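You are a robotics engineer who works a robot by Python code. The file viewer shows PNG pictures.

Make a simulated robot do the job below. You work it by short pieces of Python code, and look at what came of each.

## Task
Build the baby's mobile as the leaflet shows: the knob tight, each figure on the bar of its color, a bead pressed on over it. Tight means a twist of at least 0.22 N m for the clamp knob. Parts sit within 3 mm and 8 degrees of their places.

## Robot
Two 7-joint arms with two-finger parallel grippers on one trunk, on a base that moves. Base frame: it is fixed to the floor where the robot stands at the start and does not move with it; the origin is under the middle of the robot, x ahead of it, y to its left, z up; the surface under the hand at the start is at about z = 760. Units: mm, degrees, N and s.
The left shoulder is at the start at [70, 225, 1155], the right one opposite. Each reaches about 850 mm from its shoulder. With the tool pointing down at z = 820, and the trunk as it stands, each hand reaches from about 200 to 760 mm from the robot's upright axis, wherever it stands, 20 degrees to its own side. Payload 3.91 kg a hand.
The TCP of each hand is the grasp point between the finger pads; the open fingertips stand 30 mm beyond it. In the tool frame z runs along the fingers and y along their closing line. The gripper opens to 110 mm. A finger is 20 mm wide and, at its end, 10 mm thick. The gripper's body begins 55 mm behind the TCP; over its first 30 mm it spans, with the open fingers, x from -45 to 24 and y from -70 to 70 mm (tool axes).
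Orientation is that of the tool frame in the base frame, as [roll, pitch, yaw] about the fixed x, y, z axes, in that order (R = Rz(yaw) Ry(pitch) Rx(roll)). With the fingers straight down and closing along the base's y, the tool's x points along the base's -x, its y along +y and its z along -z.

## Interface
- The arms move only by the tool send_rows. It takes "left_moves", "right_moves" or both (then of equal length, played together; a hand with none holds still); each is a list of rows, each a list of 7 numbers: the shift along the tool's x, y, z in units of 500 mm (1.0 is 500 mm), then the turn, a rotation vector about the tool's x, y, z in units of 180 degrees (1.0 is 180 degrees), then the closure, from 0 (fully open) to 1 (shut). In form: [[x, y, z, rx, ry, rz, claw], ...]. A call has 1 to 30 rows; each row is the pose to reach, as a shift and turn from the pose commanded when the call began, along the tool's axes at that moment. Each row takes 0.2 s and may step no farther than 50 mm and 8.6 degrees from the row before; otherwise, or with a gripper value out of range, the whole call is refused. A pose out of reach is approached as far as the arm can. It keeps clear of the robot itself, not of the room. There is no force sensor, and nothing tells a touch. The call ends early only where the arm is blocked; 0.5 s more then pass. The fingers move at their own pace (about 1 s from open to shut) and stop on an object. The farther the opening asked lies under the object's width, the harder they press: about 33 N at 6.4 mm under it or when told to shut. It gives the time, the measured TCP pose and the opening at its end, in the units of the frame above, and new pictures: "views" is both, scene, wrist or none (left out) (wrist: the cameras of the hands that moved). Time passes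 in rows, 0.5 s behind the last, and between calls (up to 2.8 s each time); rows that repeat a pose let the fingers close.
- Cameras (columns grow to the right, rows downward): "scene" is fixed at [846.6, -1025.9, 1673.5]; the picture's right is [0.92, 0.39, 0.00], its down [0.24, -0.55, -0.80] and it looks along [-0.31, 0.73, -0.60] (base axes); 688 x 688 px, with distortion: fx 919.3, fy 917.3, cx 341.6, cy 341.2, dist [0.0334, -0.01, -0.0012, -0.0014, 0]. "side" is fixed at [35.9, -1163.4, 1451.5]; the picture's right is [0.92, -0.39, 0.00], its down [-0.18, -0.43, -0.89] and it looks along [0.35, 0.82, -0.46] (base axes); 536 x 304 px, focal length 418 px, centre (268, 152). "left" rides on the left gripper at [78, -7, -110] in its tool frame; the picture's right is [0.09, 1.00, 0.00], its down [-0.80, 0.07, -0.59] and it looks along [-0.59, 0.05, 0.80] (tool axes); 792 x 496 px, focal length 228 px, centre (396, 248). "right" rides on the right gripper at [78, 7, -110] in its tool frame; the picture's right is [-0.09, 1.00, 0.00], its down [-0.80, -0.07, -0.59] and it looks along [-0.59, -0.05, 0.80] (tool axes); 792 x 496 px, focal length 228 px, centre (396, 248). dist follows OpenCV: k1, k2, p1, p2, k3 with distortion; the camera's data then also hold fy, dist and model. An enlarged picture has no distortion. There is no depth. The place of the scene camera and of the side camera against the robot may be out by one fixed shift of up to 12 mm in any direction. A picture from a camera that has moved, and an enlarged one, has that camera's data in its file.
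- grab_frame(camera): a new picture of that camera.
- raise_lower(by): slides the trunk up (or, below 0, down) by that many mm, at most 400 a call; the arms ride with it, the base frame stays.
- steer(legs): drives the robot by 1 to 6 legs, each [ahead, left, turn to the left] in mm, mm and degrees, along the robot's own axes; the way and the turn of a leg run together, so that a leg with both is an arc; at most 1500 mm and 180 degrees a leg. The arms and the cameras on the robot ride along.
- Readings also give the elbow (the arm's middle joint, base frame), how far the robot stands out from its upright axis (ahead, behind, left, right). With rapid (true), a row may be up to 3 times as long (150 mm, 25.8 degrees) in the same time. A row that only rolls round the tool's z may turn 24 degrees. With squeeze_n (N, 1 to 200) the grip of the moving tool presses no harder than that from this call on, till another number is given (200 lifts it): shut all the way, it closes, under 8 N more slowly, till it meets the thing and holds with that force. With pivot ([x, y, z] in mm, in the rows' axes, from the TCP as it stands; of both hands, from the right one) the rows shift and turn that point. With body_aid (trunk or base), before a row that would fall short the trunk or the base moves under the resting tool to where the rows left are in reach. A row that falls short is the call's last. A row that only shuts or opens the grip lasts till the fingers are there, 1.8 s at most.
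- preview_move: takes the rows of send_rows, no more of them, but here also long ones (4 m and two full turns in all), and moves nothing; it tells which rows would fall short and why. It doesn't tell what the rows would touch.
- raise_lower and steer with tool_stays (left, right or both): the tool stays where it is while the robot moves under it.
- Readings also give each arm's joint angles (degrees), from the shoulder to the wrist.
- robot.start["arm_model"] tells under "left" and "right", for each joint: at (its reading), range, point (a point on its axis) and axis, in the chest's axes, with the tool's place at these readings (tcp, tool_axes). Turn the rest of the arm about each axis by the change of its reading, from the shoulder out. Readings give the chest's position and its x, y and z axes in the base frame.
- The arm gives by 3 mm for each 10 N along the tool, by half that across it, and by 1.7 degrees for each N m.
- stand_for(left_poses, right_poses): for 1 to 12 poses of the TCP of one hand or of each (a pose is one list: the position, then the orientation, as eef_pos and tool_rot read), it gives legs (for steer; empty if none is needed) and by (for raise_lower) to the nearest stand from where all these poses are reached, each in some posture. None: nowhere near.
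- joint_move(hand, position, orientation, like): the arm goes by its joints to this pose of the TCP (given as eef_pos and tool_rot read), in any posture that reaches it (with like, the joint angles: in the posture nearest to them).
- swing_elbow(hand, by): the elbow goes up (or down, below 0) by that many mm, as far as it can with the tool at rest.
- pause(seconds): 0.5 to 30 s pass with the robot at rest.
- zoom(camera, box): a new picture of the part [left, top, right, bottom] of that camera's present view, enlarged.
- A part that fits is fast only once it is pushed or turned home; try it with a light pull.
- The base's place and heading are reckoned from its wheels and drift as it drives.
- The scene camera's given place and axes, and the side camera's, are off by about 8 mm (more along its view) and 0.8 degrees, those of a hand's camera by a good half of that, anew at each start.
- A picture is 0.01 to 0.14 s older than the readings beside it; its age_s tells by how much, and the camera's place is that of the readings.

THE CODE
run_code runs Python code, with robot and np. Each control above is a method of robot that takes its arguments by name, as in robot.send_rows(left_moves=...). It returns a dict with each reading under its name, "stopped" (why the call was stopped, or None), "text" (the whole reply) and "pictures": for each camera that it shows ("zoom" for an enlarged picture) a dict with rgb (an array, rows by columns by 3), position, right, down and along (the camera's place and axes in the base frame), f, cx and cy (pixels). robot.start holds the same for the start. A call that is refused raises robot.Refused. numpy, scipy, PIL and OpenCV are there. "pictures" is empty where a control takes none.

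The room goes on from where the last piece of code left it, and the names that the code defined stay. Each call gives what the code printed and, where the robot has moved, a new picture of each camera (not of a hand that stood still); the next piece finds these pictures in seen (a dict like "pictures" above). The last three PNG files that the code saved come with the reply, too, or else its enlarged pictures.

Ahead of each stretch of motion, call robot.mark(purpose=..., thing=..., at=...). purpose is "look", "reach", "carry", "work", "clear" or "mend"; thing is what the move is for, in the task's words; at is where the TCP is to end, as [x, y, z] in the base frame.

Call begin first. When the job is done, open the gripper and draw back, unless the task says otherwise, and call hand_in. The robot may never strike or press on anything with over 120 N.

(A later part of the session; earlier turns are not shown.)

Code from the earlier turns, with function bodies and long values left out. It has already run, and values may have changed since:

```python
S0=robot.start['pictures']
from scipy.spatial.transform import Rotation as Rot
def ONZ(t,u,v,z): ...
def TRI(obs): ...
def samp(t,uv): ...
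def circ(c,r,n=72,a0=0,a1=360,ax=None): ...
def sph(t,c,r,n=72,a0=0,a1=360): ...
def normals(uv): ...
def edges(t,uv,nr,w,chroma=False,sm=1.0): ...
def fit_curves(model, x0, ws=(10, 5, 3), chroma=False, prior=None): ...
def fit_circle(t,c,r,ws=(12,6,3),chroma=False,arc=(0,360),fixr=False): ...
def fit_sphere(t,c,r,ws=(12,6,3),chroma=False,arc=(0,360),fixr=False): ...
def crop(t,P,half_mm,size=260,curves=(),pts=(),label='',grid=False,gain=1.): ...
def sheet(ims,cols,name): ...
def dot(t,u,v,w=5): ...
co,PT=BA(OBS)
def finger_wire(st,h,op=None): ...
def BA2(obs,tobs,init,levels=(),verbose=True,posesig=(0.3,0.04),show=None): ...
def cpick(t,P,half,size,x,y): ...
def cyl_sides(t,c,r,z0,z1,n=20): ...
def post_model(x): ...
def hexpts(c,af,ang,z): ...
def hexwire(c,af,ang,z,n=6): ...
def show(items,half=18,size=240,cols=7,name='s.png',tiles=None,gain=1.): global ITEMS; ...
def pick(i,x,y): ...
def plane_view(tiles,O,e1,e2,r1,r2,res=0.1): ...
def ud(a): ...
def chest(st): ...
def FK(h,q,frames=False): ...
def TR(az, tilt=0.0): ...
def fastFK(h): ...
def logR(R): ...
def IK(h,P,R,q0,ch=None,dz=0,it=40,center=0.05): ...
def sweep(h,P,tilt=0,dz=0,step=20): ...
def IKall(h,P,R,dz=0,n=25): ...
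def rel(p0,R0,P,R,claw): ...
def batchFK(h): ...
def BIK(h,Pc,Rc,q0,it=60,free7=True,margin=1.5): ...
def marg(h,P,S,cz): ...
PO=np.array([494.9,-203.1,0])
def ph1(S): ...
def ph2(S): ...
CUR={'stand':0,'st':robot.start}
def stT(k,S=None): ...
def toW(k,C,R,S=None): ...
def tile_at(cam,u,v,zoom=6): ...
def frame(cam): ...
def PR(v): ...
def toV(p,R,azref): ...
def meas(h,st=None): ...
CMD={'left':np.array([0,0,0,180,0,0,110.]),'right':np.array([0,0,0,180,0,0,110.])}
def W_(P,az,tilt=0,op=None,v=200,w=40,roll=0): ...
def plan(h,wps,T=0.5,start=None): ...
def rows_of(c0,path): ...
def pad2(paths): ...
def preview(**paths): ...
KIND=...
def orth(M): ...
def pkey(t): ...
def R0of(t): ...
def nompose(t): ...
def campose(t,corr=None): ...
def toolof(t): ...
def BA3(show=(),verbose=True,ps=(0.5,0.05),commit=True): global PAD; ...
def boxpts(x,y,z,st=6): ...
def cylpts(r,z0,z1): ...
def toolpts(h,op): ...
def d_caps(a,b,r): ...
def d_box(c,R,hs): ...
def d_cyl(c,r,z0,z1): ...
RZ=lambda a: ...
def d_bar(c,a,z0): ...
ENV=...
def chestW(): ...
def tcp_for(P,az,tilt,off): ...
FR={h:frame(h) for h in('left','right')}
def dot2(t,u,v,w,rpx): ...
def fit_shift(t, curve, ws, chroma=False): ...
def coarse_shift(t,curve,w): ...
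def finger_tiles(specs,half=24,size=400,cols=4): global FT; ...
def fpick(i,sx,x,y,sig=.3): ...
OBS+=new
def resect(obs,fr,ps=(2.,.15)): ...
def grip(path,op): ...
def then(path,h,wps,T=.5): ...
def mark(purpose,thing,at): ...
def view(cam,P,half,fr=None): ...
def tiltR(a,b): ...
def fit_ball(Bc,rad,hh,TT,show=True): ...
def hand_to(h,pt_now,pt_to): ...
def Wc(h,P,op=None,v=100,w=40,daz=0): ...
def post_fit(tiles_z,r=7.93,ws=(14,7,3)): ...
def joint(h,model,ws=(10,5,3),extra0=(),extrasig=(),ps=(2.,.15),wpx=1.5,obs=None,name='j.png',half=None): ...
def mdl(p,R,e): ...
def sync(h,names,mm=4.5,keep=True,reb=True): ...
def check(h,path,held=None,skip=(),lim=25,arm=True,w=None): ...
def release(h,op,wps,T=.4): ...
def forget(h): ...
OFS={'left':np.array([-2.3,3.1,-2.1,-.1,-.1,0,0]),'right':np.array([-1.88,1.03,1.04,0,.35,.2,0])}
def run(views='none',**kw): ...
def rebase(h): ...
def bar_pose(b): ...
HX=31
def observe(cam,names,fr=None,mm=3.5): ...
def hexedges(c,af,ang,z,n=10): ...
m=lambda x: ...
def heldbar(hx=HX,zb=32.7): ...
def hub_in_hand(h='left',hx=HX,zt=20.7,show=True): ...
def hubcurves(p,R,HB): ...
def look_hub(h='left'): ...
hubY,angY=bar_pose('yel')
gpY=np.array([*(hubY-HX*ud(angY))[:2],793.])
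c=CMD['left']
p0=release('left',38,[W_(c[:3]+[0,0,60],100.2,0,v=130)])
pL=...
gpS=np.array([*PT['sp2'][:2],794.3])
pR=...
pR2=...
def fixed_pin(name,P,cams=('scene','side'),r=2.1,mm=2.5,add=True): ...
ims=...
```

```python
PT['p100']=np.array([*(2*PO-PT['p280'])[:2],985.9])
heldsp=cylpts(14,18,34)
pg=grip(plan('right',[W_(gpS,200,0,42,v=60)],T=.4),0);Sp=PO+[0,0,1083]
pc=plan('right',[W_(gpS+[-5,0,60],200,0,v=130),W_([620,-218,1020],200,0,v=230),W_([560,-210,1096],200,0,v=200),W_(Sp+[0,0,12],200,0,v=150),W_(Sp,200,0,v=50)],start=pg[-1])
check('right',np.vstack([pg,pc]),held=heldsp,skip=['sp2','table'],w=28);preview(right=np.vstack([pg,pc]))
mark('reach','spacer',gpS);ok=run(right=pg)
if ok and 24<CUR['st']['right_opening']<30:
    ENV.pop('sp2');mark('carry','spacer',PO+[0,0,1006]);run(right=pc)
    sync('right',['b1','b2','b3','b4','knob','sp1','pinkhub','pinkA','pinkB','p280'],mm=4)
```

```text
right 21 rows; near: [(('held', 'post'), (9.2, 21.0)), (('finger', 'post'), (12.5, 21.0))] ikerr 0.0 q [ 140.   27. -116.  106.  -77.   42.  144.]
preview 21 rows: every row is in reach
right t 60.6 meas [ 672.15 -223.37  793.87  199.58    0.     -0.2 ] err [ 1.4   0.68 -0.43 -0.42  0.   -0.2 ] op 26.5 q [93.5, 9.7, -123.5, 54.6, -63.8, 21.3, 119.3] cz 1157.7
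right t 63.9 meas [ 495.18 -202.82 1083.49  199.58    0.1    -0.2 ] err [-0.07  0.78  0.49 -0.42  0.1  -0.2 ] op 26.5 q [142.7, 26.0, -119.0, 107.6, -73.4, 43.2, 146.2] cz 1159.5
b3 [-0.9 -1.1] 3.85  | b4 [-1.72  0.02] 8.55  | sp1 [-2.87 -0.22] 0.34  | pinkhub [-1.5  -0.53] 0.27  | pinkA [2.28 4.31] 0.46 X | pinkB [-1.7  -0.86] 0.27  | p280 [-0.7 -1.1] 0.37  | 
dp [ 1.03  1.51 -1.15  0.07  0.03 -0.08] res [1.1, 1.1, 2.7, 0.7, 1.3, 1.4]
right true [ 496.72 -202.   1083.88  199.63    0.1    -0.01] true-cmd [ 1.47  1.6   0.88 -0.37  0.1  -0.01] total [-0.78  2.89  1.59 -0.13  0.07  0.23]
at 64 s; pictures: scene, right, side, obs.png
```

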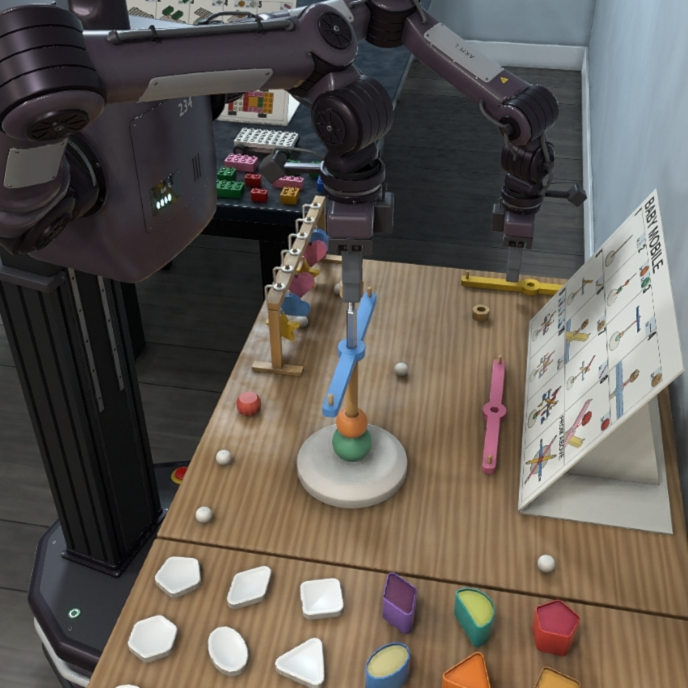

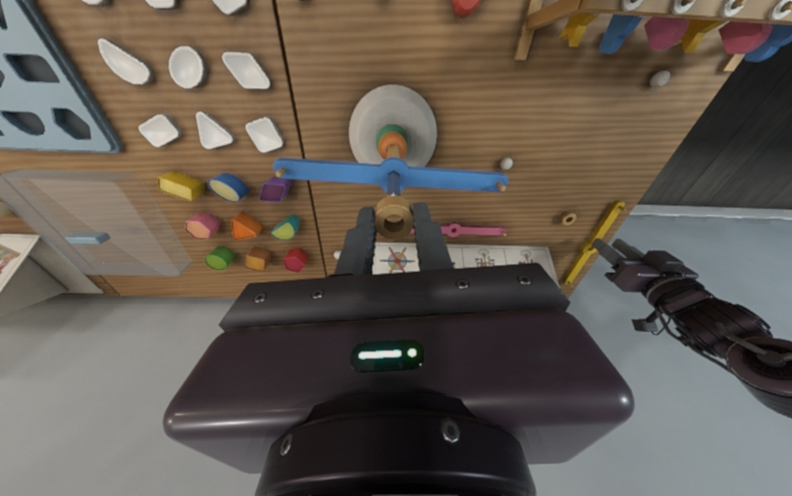

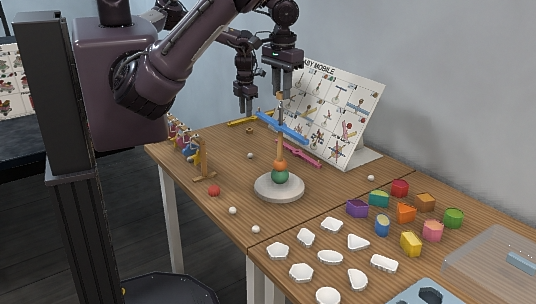

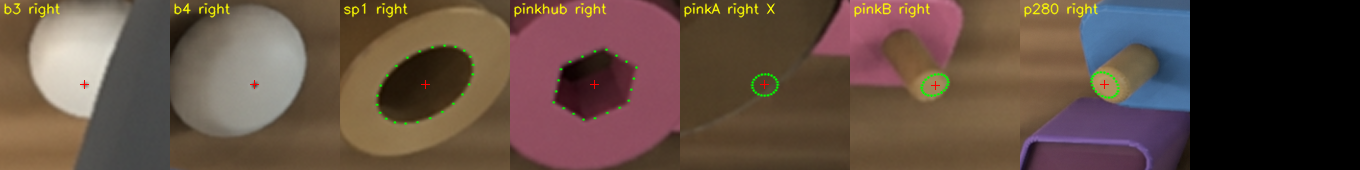

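```python
def spacer_fit(h,hubz,bang,fixed=('side',)):
    p,R=toolof(FR[h]);c=p+R@[0,0,18];th=view(h,c,20);tb=view(h,PO+[0,0,hubz],26);tf=[view(k,c-[0,0,18],30) for k in fixed]
    sh=coarse_shift(th,circ(c,7.35),25);d=R.T@sh;az=CMD[h][3]
    def m(p,R,e):
        o=p+R@e;ax=(R[:,0],R[:,1]);out=[(th,circ(o,7.35,60,ax=ax))]
        out+=[(tb,circ(PO+[0,0,hubz],16.95,20,a-30,a+30)) for a in(bang+90,bang-90) if ud(a)@ud(az)<-.9 and False]
        for t in tf:
            C,_=campose(t);a=np.degrees(np.arctan2(*(C-o)[1::-1]))
            out+=[(t,circ(o,7.35,20,a+120,a+240)),(t,circ(o-[0,0,15.5],13.95,20,a-35,a+35))]
        return out
    e=joint(h,m,ws=(10,5,3),extra0=[d[0],d[1],18+d[2]],extrasig=[2,1,1.5])
    p,R=toolof(FR[h]);o=p+R@e
    sheet([crop(t,o-[0,0,15],28,520,curves=[circ(o,7.35,24),circ(o-[0,0,.5],13.95,36),circ(o-[0,0,15.5],13.95,36),circ(PT['stud'],2.9,12)],label=t['cam']) for t in tf+[view('scene',o-[0,0,15],30)]]+[crop(tb,PO+[0,0,hubz],24,520,curves=[circ(PO+[0,0,hubz],16.95,36),hexwire(PO,12.4,100.3,hubz,4)])],3,'s.png')
    return e
HS=spacer_fit('right',971.7,100.5);p,R=toolof(FR['right']);spw=p+R@HS;print('spacer top',spw.round(2));rebase('right')
```

```text
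dp [ 0.97  1.39 -1.13  0.06  0.04 -0.08] extra [ 1.13 -0.   18.75] sd [0.57 0.37 0.33 0.05 0.07 0.03 0.23 0.05 0.41] edge med [0.1, 0.3, 0.4] lm [('b3', 0.7), ('b4', 0.6), ('sp1', 1.4), ('pinkhub', 0.4), ('pinkB', 1.3), ('p280', 1.6)]
spacer top [ 495.58 -202.44 1065.05]
right true [ 496.67 -202.06 1083.81  199.63    0.09   -0.02] true-cmd [-0.04 -0.05 -0.07  0.   -0.01 -0.01] total [-0.82  2.84  1.52 -0.13  0.05  0.22]
at 64 s; pictures: j.png, s.png
```

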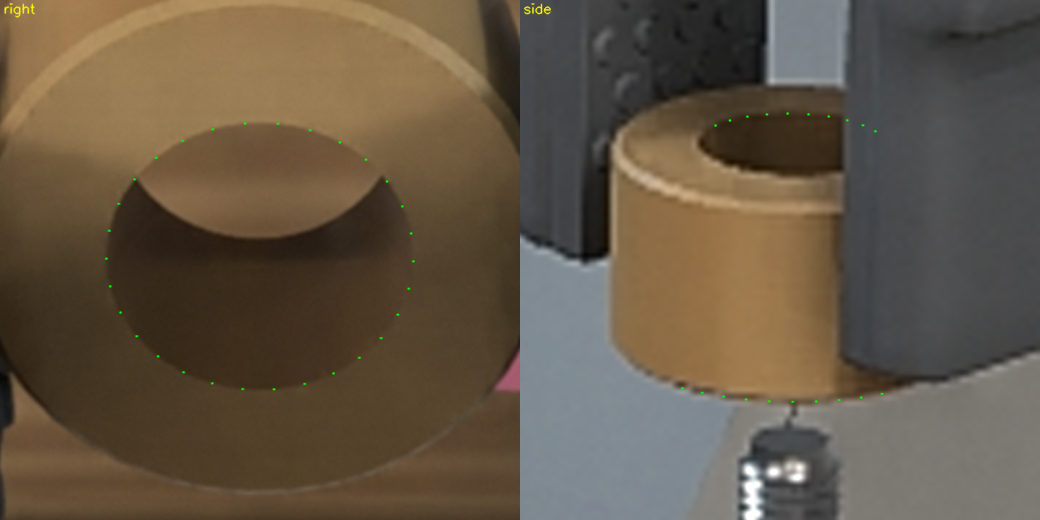

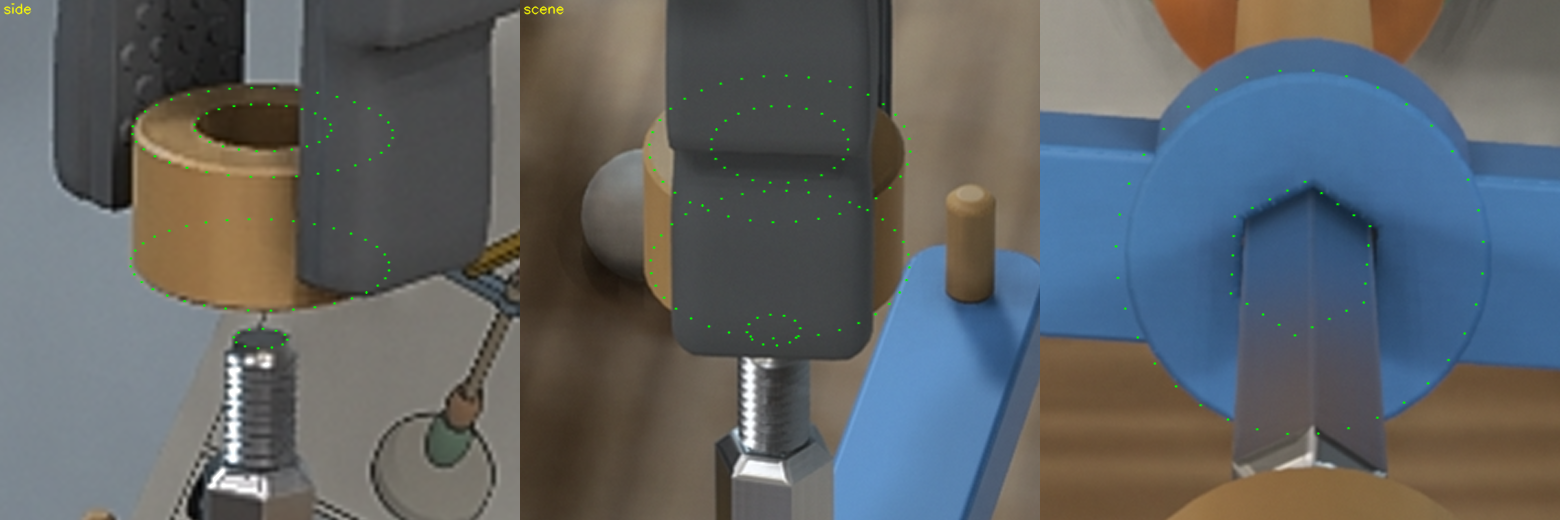

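```python
spw=np.array([495.15,-203.1,1065.05]);a=hand_to('right',spw,[*PO[:2],1060]);b=hand_to('right',spw,[*PO[:2],1030]);d=hand_to('right',spw,[*PO[:2],988.6])
run(right=plan('right',[Wc('right',a,v=20),Wc('right',b,v=40),Wc('right',d+[0,0,7],v=60),Wc('right',d,v=30)],T=.4))
sync('right',['b4','sp1','pinkhub','pinkB','p280','b3'],mm=3)
p,R=toolof(FR['right']);o=p+R@HS;print(o.round(2))
sheet([crop(view(c,o-[0,0,10],30),o-[0,0,10],28,520,curves=[circ(o,7.35,24),circ(o-[0,0,15.5],13.95,36),circ(PO+[0,0,971.7],16.95,36)],label=c) for c in('right','side','scene')],3,'s.png')
```

```text
right t 66.5 meas [ 495.68 -203.72 1006.29  199.48    0.3    -0.  ] err [-1.1  -1.16 -1.07 -0.15  0.22  0.02] op 26.5 q [134.3, 27.2, -121.4, 112.2, -67.0, 32.5, 151.3] cz 1159.2
b4 [-1.21 -1.1 ] 8.53  | sp1 [-1.74 -1.55] 0.26  | pinkhub [-0.84 -1.37] 0.31  | pinkB [-1.17 -1.47] 0.23  | p280 [-1.25 -1.56] 0.48  | 
dp [0.19 1.58 0.58 0.04 0.15 0.04] res [2.1, 0.7, 2.2, 0.5, 0.5]
right true [ 497.67 -203.54 1006.09  199.68    0.18   -0.22] true-cmd [ 0.89 -0.99 -1.27  0.05  0.1  -0.2 ] total [ 0.07  1.85  0.25 -0.08  0.15  0.01]
[ 496.52 -203.87  987.34]
at 66 s; pictures: scene, right, side, obs.png, s.png
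```

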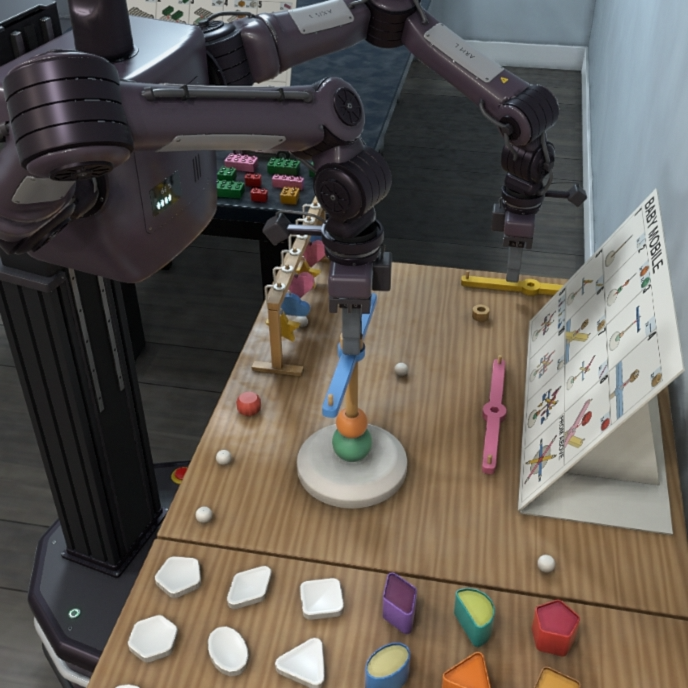

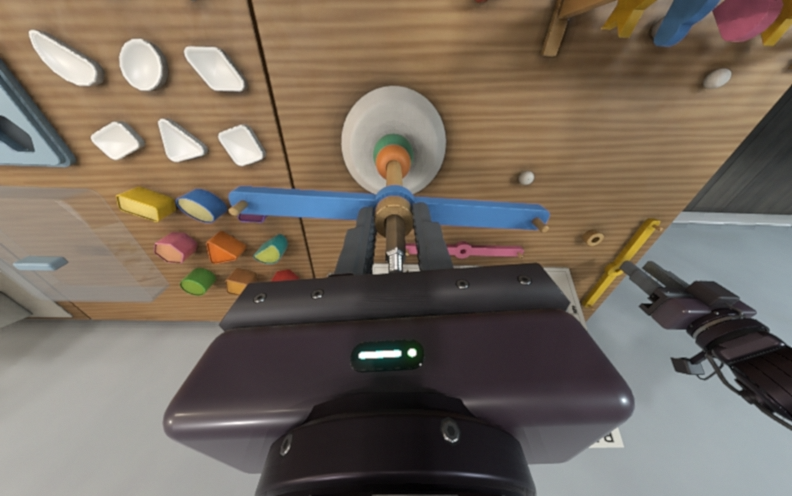

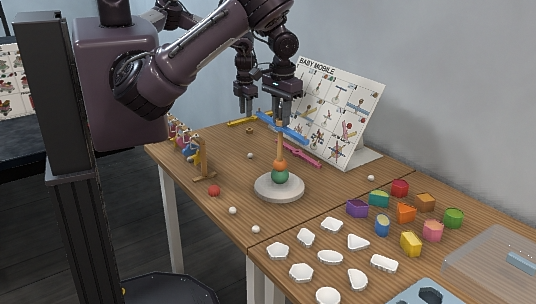

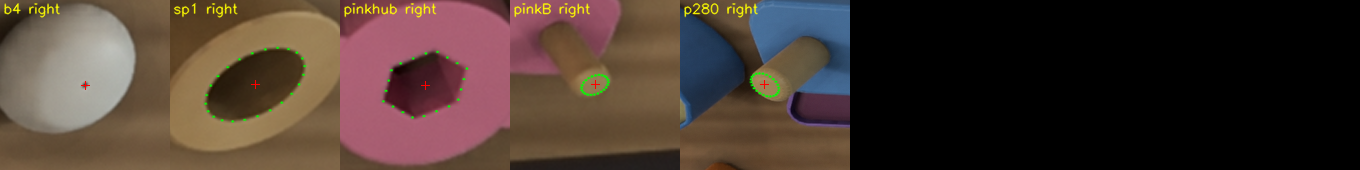

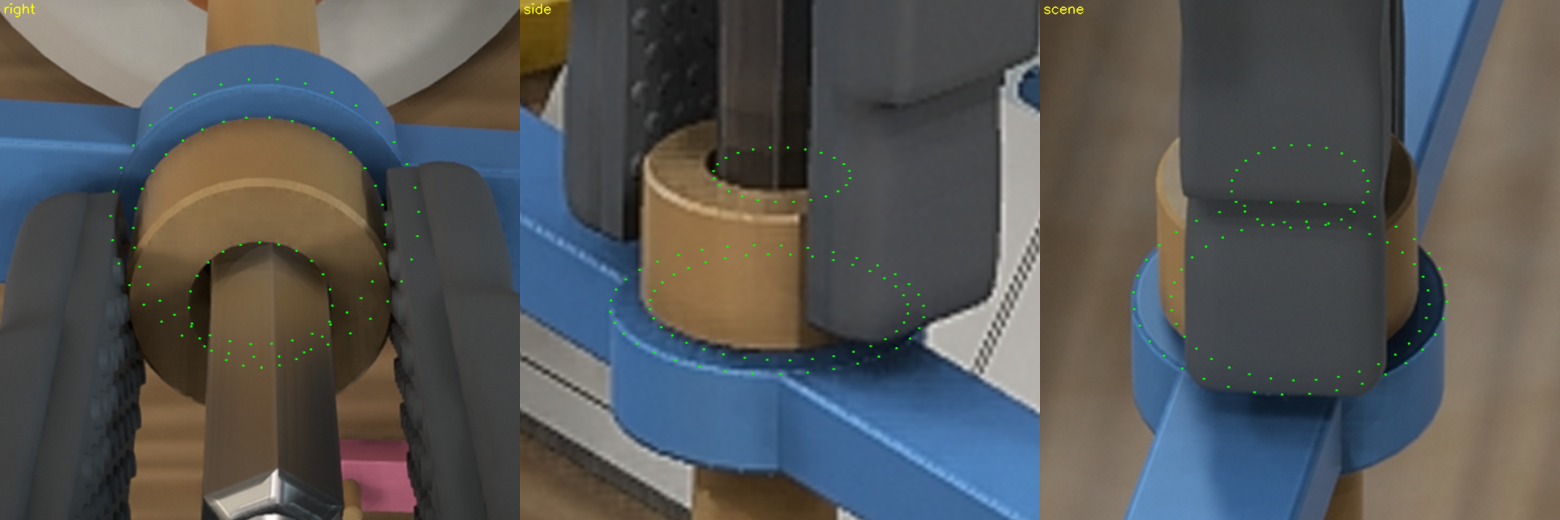

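```python
OFS['right'][:3]+=[-1.2,.3,1.2];CMD['right'][:3]+=[-1.2,.3,1.2]
ENV['spA']=d_cyl(PO,14,971,988);c=CMD['right']
p0=release('right',44,[Wc('right',c[:3]+[0,0,50],v=130)])
pR=plan('right',[W_(c[:3]+[0,0,62]+ud(200)*40,200,0,v=150),W_([425,-330,1050],205,0,50,v=200),W_([400,-415,990],210,0,54,v=200),W_([395,-415,900],210,0,54,v=150)],start=p0[-1])
check('right',np.vstack([p0,pR]));preview(right=np.vstack([p0,pR]))
pg=grip(plan('left',[W_(gpY,angY,0,30,v=60)],T=.4),0);Yp=PO+[0,0,1081]-HX*ud(-19.7)
pc=plan('left',[W_(gpY+[-15,0,70],angY,0,v=130),W_([480,170,980],5,0,v=230),W_([455,-60,1092],-14,0,v=230),W_(Yp+[0,0,12],-19.7,0,v=180),W_(Yp,-19.7,0,v=50)],start=pg[-1])
pd=plan('left',[W_(Yp-[0,0,60],-19.7,0)],start=pc[-1])
check('left',np.vstack([pg,pc]),held=heldbar(),skip=['yel','table'],w=18,lim=40)
allR=np.vstack([p0,pR]);preview(left=np.vstack([np.repeat(CMD['left'][None],len(allR)-4,0),pg,pc,pd]),right=allR)
```

```text
right 18 rows; near: [(('finger', 'spA'), (-1.0, 0.0)), (('finger', 'blue'), (4.2, 0.0)), (('finger', 'post'), (4.9, 0.0)), (('body', 'post'), (20.3, 1.0))] ikerr 4.0 q [ 129.   80. -131.  132.  -84.    3.  110.]
preview 18 rows: right hand would fall short: row 14, 15 (row 14: joint 3, 5 at its end (1 is at the shoulder); short by 16.0 mm and 0.0 degrees; another posture of the arm reaches the last pose; with body_aid the robot looks for a place from which the rows are in reach)
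left 27 rows; near: [(('held', 'post'), (6.3, 27.0)), (('finger', 'post'), (17.4, 27.0)), (('held', 'leaflet'), (25.1, 12.3))] ikerr 0.0 q [ 139.   -6. -110.   87.  -66.   50.  -15.]
preview 45 rows: right hand would fall short: row 10 (row 10: joint 3, 5 at its end (1 is at the shoulder); short by 28.0 mm and 1.0 degrees; another posture of the arm reaches the last pose; with body_aid the robot looks for a place from which the rows are in reach)
at 66 s; pictures: scene, side
```

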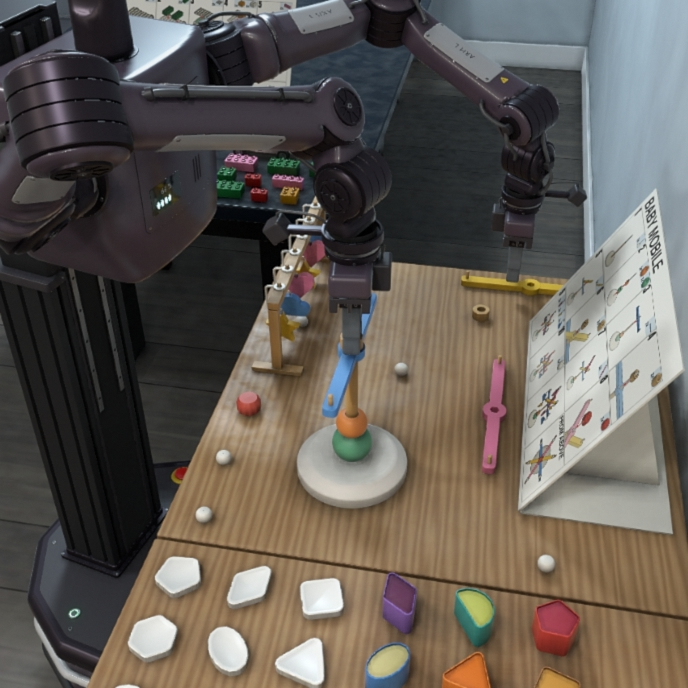

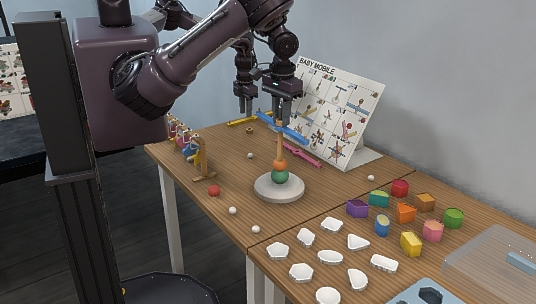

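```python
pR=plan('right',[W_(c[:3]+[0,0,55]+ud(200)*45,200,0,v=150),W_([420,-295,1010],205,0,50,v=200),W_([405,-375,925],210,0,54,v=200),W_([395,-415,870],210,0,54,v=170)],start=p0[-1])
check('right',np.vstack([p0,pR]));r=robot.preview_move(right_moves=rows_of(CMD['right']-OFS['right'],np.vstack([p0,pR])-OFS['right']));print(r['text'],len(pR))
if 'every row' in r['text']:
    mark('clear','spacer',p0[-1]);run(right=p0)
    pg=plan('left',[W_(gpY,angY,0,30,v=60)],T=.4);pg=grip(pg,0);pg=np.vstack([np.repeat(CMD['left'][None],max(0,len(pR)-len(pg)-4),0),pg,np.repeat(pg[-1:],4,0)])
    mark('reach','yellow bar',gpY);ok=run(left=pg,right=pR)
    if ok and 13<CUR['st']['left_opening']<20:
        ENV.pop('yel');mark('carry','yellow bar',Yp-[0,0,60]);run(left=pc)
        sync('left',['b1','b2','b3','b4','b6','knob','sp1','pinkhub','pinkA','pinkB','p280'],mm=4)
        HB=hub_in_hand(show=False);p,R=toolof(FR['left']);hubw=p+R@HB[:3];print(hubw);look_hub()
```

```text
right 17 rows; near: [(('finger', 'spA'), (-1.0, 0.0)), (('finger', 'blue'), (4.2, 0.0)), (('finger', 'post'), (4.9, 0.0)), (('body', 'post'), (20.3, 1.0))] ikerr 0.0 q [ 114.   81. -121.  130.  -82.   -2.  108.]
every row is in reach 12
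right t 68.4 meas [ 496.58 -203.22 1056.59  199.48    0.3    -0.  ] err [ 0.11  0.02 -0.7  -0.2   0.12  0.22] op 43.6 q [139.9, 26.6, -119.6, 109.5, -71.0, 39.6, 148.4] cz 1159.4
left t 72.0 meas [583.33 304.96 794.6   12.08  -0.     0.1 ] err [ 1.05  0.12  1.6  -0.31 -0.    0.1 ] op 16.9 q [99.2, 53.6, -125.0, 77.0, -64.1, 11.1, -53.4] cz 1157.6
right t 72.0 meas [ 393.09 -414.48  870.29  210.18    0.     -0.2 ] err [-1.91  0.52  0.29  0.18  0.   -0.2 ] op 53.4 q [128.0, 79.1, -135.9, 131.5, -79.2, -0.5, 109.3] cz 1157.6
left t 77.1 meas [ 467.79 -191.11 1079.49  -19.72    0.09   -0.1 ] err [ 1.72  2.04 -1.51 -0.02  0.09 -0.1 ] op 16.9 q [137.9, -3.9, -108.5, 88.7, -68.3, 48.0, -15.4] cz 1158.8
b1 [0.95 0.04] 17.79  | b2 [1.09 0.3 ] 14.61  | b4 [ 1.16 -0.81] 14.68  | b6 [ 4.1  -0.56] 0.38 X | knob [ 0.1  -2.31] 0.35 X | sp1 [ 1.4  -1.28] 0.07  | pinkhub [ 1.52 -0.92] 0.12  | pinkB [ 1.34 -0.75] 0.4  | p280 [ 2.78 -0.96] 0.47  | 
dp [-0.89  1.28  0.72  0.15 -0.01 -0.13] res [1.5, 2.0, 0.2, 2.1, 0.7, 1.7, 10.2]
drop p280
dp [-0.5  -0.   -0.08 -0.04 -0.03 -0.16] res [0.2, 0.2, 0.2, 0.4, 1.2, 1.2]
left true [ 468.31 -192.45 1079.71  -19.76   -0.06    0.1 ] true-cmd [ 2.24  0.7  -1.29 -0.06 -0.06  0.1 ] total [-2.03  3.85 -1.52  0.04 -0.01  0.15]
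hub in tool [31.87 -0.34 22.58 -0.05] 0.18
[ 498.4129241  -202.85948258 1057.10597467]
at 77 s; pictures: scene, right, left, side, obs.png, h.png
```

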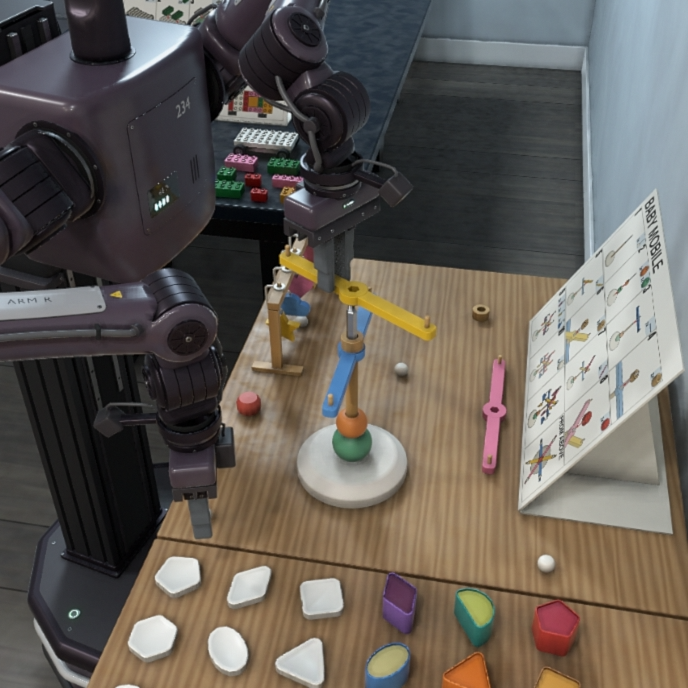

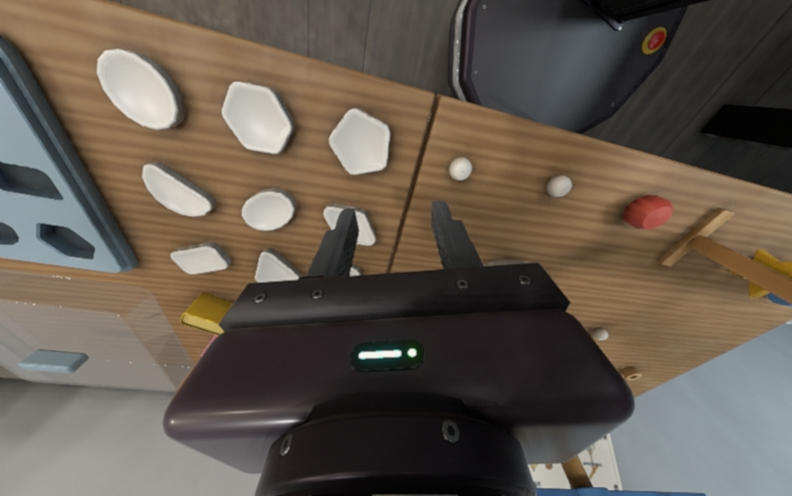

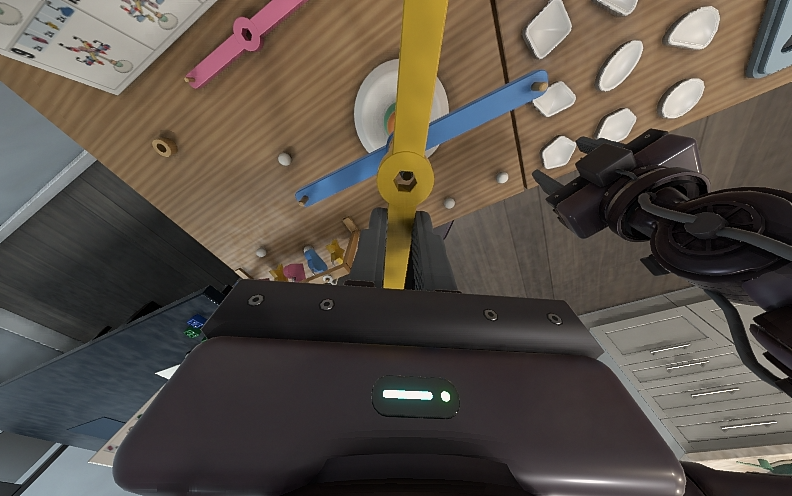

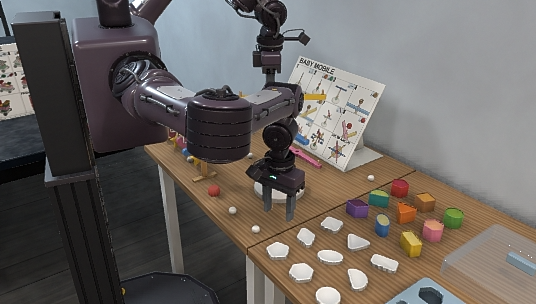

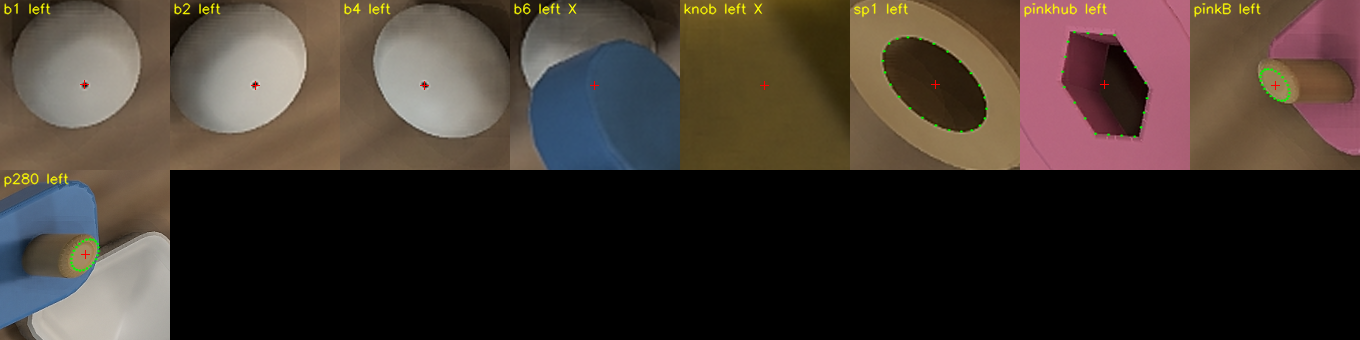

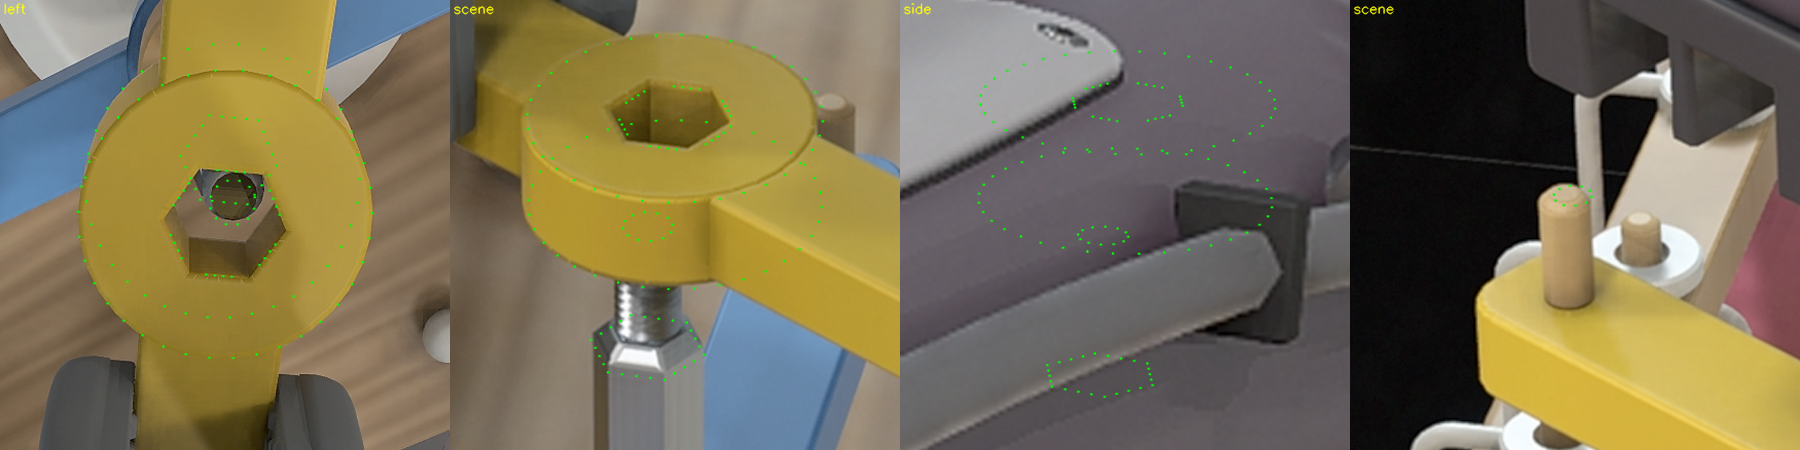

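```python
def hub_joint(h='left',stud=True):
    p,R=toolof(FR[h]);c=p+R@HB[:3];ts=view('scene',c,24);th=view(h,PT['stud'],9)
    def m(p,R,e):
        Q=R@Rot.from_euler('z',HB[3],degrees=True).as_matrix();o=p+R@HB[:3]
        out=[(ts,L@Q.T+o) for L in hexedges([0,0],12.45,0,0)]
        if stud: out.append((th,circ(PT['stud'],2.95,40)))
        return out
    joint(h,m,ws=(8,4,2),wpx=1.)
    p,R=toolof(FR[h]);c=p+R@HB[:3];print('hub',c.round(2));rebase(h);return c
hubw=hub_joint()
```

```text
dp [-0.64  0.93  0.71  0.12 -0.03 -0.15] extra [] sd [0.06 0.07 0.08 0.02 0.02 0.02] edge med [0.9, 0.4, 1.4, 1.5, 0.2, 0.8, 0.8] lm [('b1', 0.9), ('b2', 1.2), ('b4', 0.3), ('sp1', 0.9), ('pinkhub', 0.3), ('pinkB', 1.4)]
hub [ 497.6  -202.51 1056.9 ]
left true [ 467.44 -192.08 1079.43  -19.78    0.09    0.11] true-cmd [-0.87  0.37 -0.29 -0.02  0.15  0.01] total [-2.9   4.23 -1.81  0.02  0.14  0.15]
at 77 s; pictures: j.png
```

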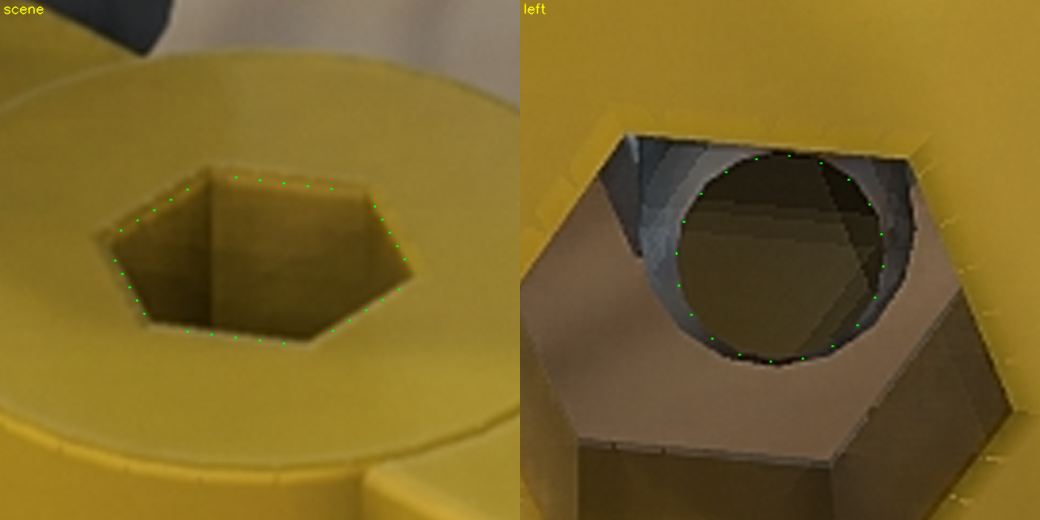

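```python
def lower_bar(hubw,az,ztop):
    a=hand_to('left',hubw,[*PO[:2],hubw[2]-1.5]);b=hand_to('left',hubw,[*PO[:2],1024]);d=hand_to('left',hubw,[*PO[:2],ztop])
    w=[W_(a,az,0,v=10)]+([W_(b,az,0,v=35),W_(d+[0,0,6],az,0,v=50)] if ztop<1012 else [W_(d+[0,0,6],az,0,v=35)])+[W_(d,az,0,v=25)]
    return run(left=plan('left',w,T=.4))
lower_bar(hubw,-19.6,1000.6)
sync('left',['b1','b2','b4','sp1','pinkhub','pinkB'],mm=3)
p,R=toolof(FR['left']);hubw=p+R@HB[:3];print('hub',hubw.round(2));look_hub()
```

```text
left t 79.6 meas [ 464.88 -193.71 1024.19  -19.72    0.09   -0.  ] err [-0.21 -0.55  1.07 -0.12  0.09 -0.  ] op 16.9 q [131.4, -4.3, -109.5, 92.1, -65.1, 40.2, -11.3] cz 1158.8
b1 [0.33 1.09] 13.62  | b2 [0.01 1.22] 14.71  | b4 [1.24 0.78] 16.21  | sp1 [1.63 0.56] 0.09  | pinkhub [1.82 1.22] 0.19  | pinkB [1.91 1.21] 0.3  | 
dp [-0.94 -0.35 -0.96  0.06  0.05 -0.06] res [0.5, 0.3, 0.1, 0.2, 1.4, 1.4]
left true [ 465.79 -193.95 1024.36  -19.7    -0.03    0.21] true-cmd [ 0.7  -0.78  1.24 -0.1  -0.03  0.21] total [-2.2   3.44 -0.57 -0.08  0.12  0.36]
hub [ 495.93 -204.29 1001.77]
at 80 s; pictures: scene, left, side, obs.png, h.png
```

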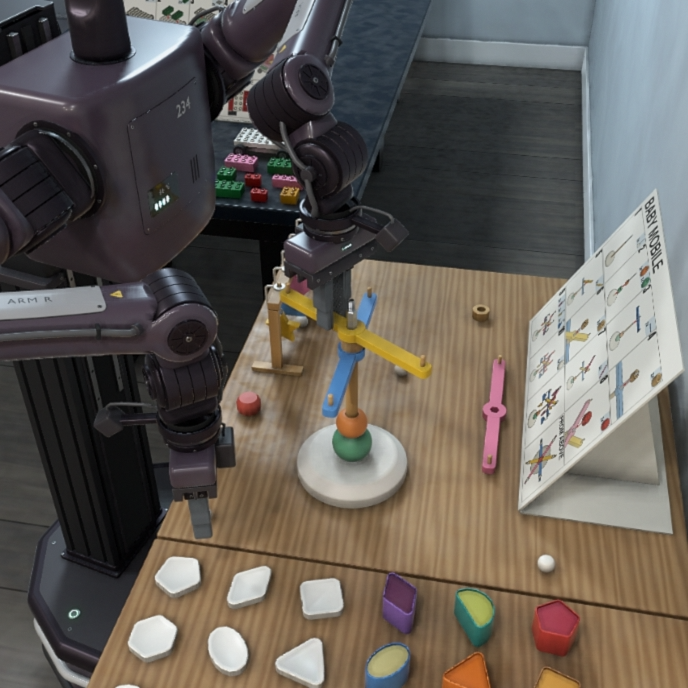

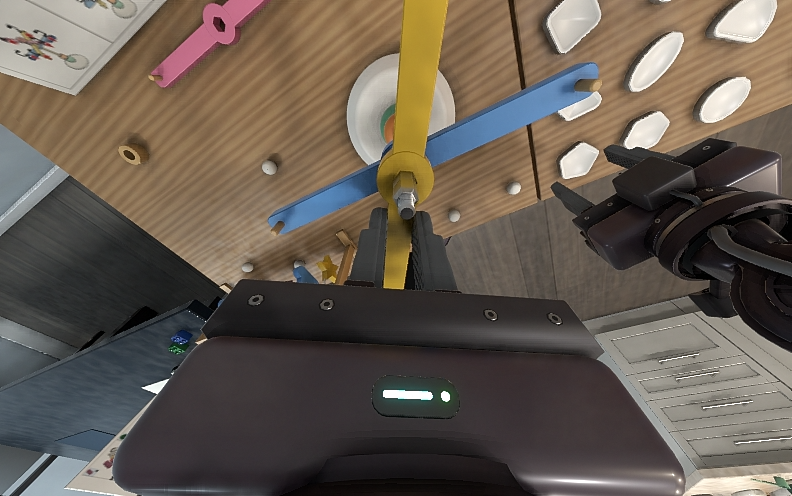

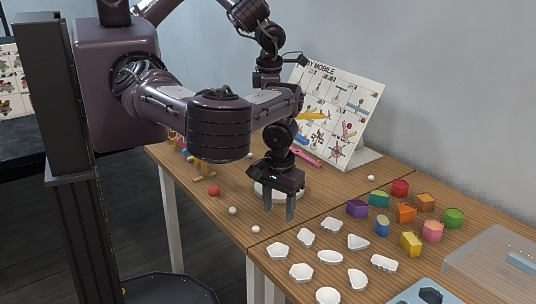

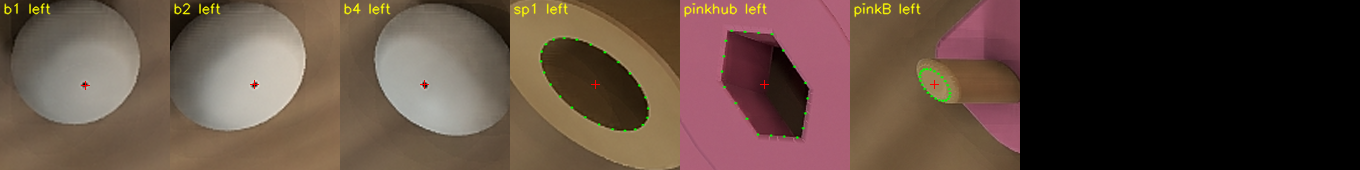

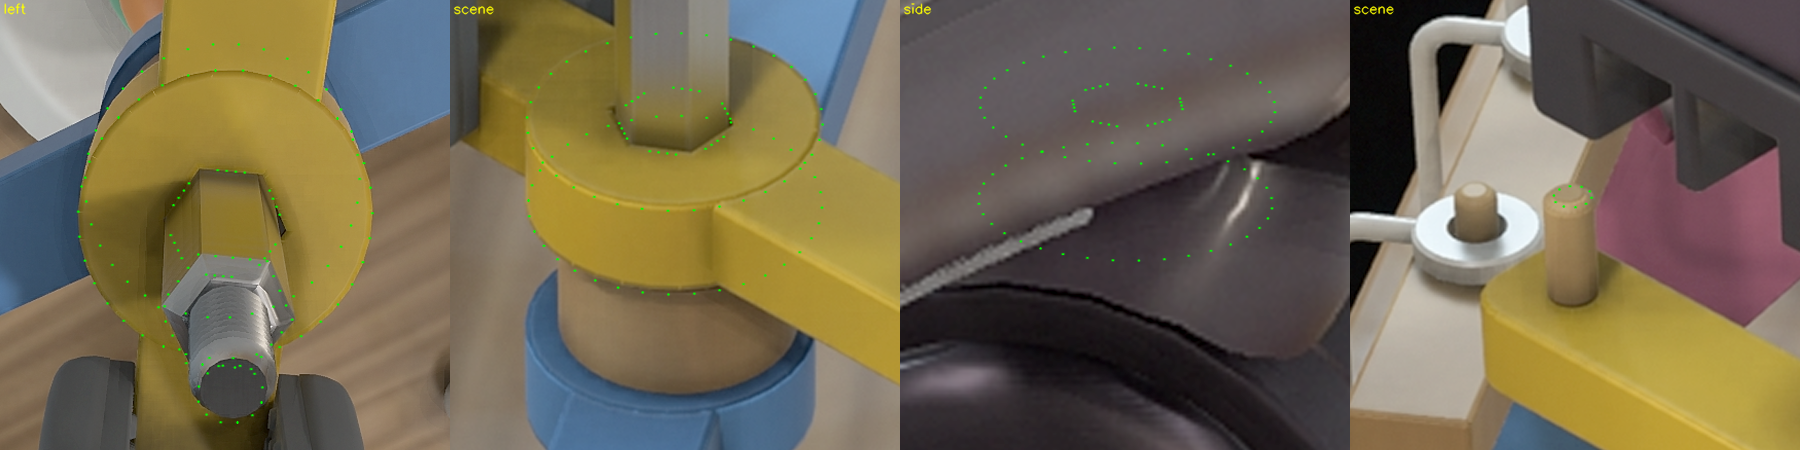

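```python
ENV['yel']=d_bar(PO,160.4,988);c=CMD['left']
p0=release('left',38,[Wc('left',c[:3]+[0,0,45],v=130)])
gpS=np.array([*PT['sp1'][:2],794.3])
pL=plan('left',[W_([465,-110,1075],-10,0,v=200),W_([535,130,930],40,0,48,v=230),W_(gpS+[0,0,60],45,0,48,v=200),W_(gpS+[0,0,30],45,0,48,v=100)],start=p0[-1])
check('left',np.vstack([p0,pL]));r=robot.preview_move(left_moves=rows_of(CMD['left']-OFS['left'],np.vstack([p0,pL])-OFS['left']));print(r['text'])
if 'every row' in r['text']:
    mark('clear','yellow bar',p0[-1]);run(left=p0)
    mark('reach','spacer',gpS);run(left=pL)
    sync('left',['sp1','b4','b5','b6','pinkhub','pinkB','knob','b1'],mm=4)
    observe.ims=[]
    def stand_now(cams=('scene',)):
        for c in cams:
            t=view(c,PT['stud'],10);sh,e=fit_shift(t,circ(PT['stud'],2.95),(8,4,2));print(c,'stud shift',(campose(t)[1].T@sh).round(2),round(e,2))
    stand_now()
    sheet([crop(view(c,P,40),P,36,520,curves=[circ(PO+[0,0,999.7],16.95,36),circ(PT['stud'],2.9,12),circ(PO+[0,0,971.7],16.95,36)],label=c,gain=1.2) for c,P in(('scene',PO+[0,0,1000]),)],1,'h.png')
```

```text
left 21 rows; near: [(('finger', 'yel'), (-1.2, 0.0)), (('finger', 'spA'), (10.5, 0.0)), (('finger', 'post'), (13.4, 0.0)), (('finger', 'sp1'), (20.0, 21.0)), (('finger', 'blue'), (21.9, 0.0))] ikerr 0.0 q [ 101.   51. -120.   93.  -69.    6.   -4.]
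every row is in reach
left t 81.6 meas [ 466.08 -193.11 1068.59  -19.72    0.09   -0.  ] err [ 0.29  0.84 -0.77 -0.02  0.12 -0.21] op 38.0 q [137.5, -4.4, -108.8, 89.0, -67.5, 47.6, -14.6] cz 1156.0
left t 85.8 meas [554.6  203.27 824.2   45.08  -0.    -0.4 ] err [-1.77  0.85 -0.1   0.08 -0.   -0.4 ] op 47.5 q [107.3, 50.6, -127.1, 95.5, -64.9, 8.5, -1.6] cz 1155.9
sp1 [ 0.96 -0.4 ] 0.08  | pinkhub [ 0.71 -0.25] 0.09  | pinkB [ 0.71 -0.47] 0.42  | 
dp [-0.84  0.63 -0.39  0.05 -0.03 -0.05] res [0.1, 0.3, 0.6]
left true [555.41 202.65 825.06  45.01   0.06  -0.48] true-cmd [-0.96  0.23  0.76  0.01  0.06 -0.48] total [-3.15  3.68  0.19 -0.07  0.18 -0.12]
scene stud shift [0.   0.12 0.  ] 0.18
at 86 s; pictures: scene, left, side, obs.png, h.png
```

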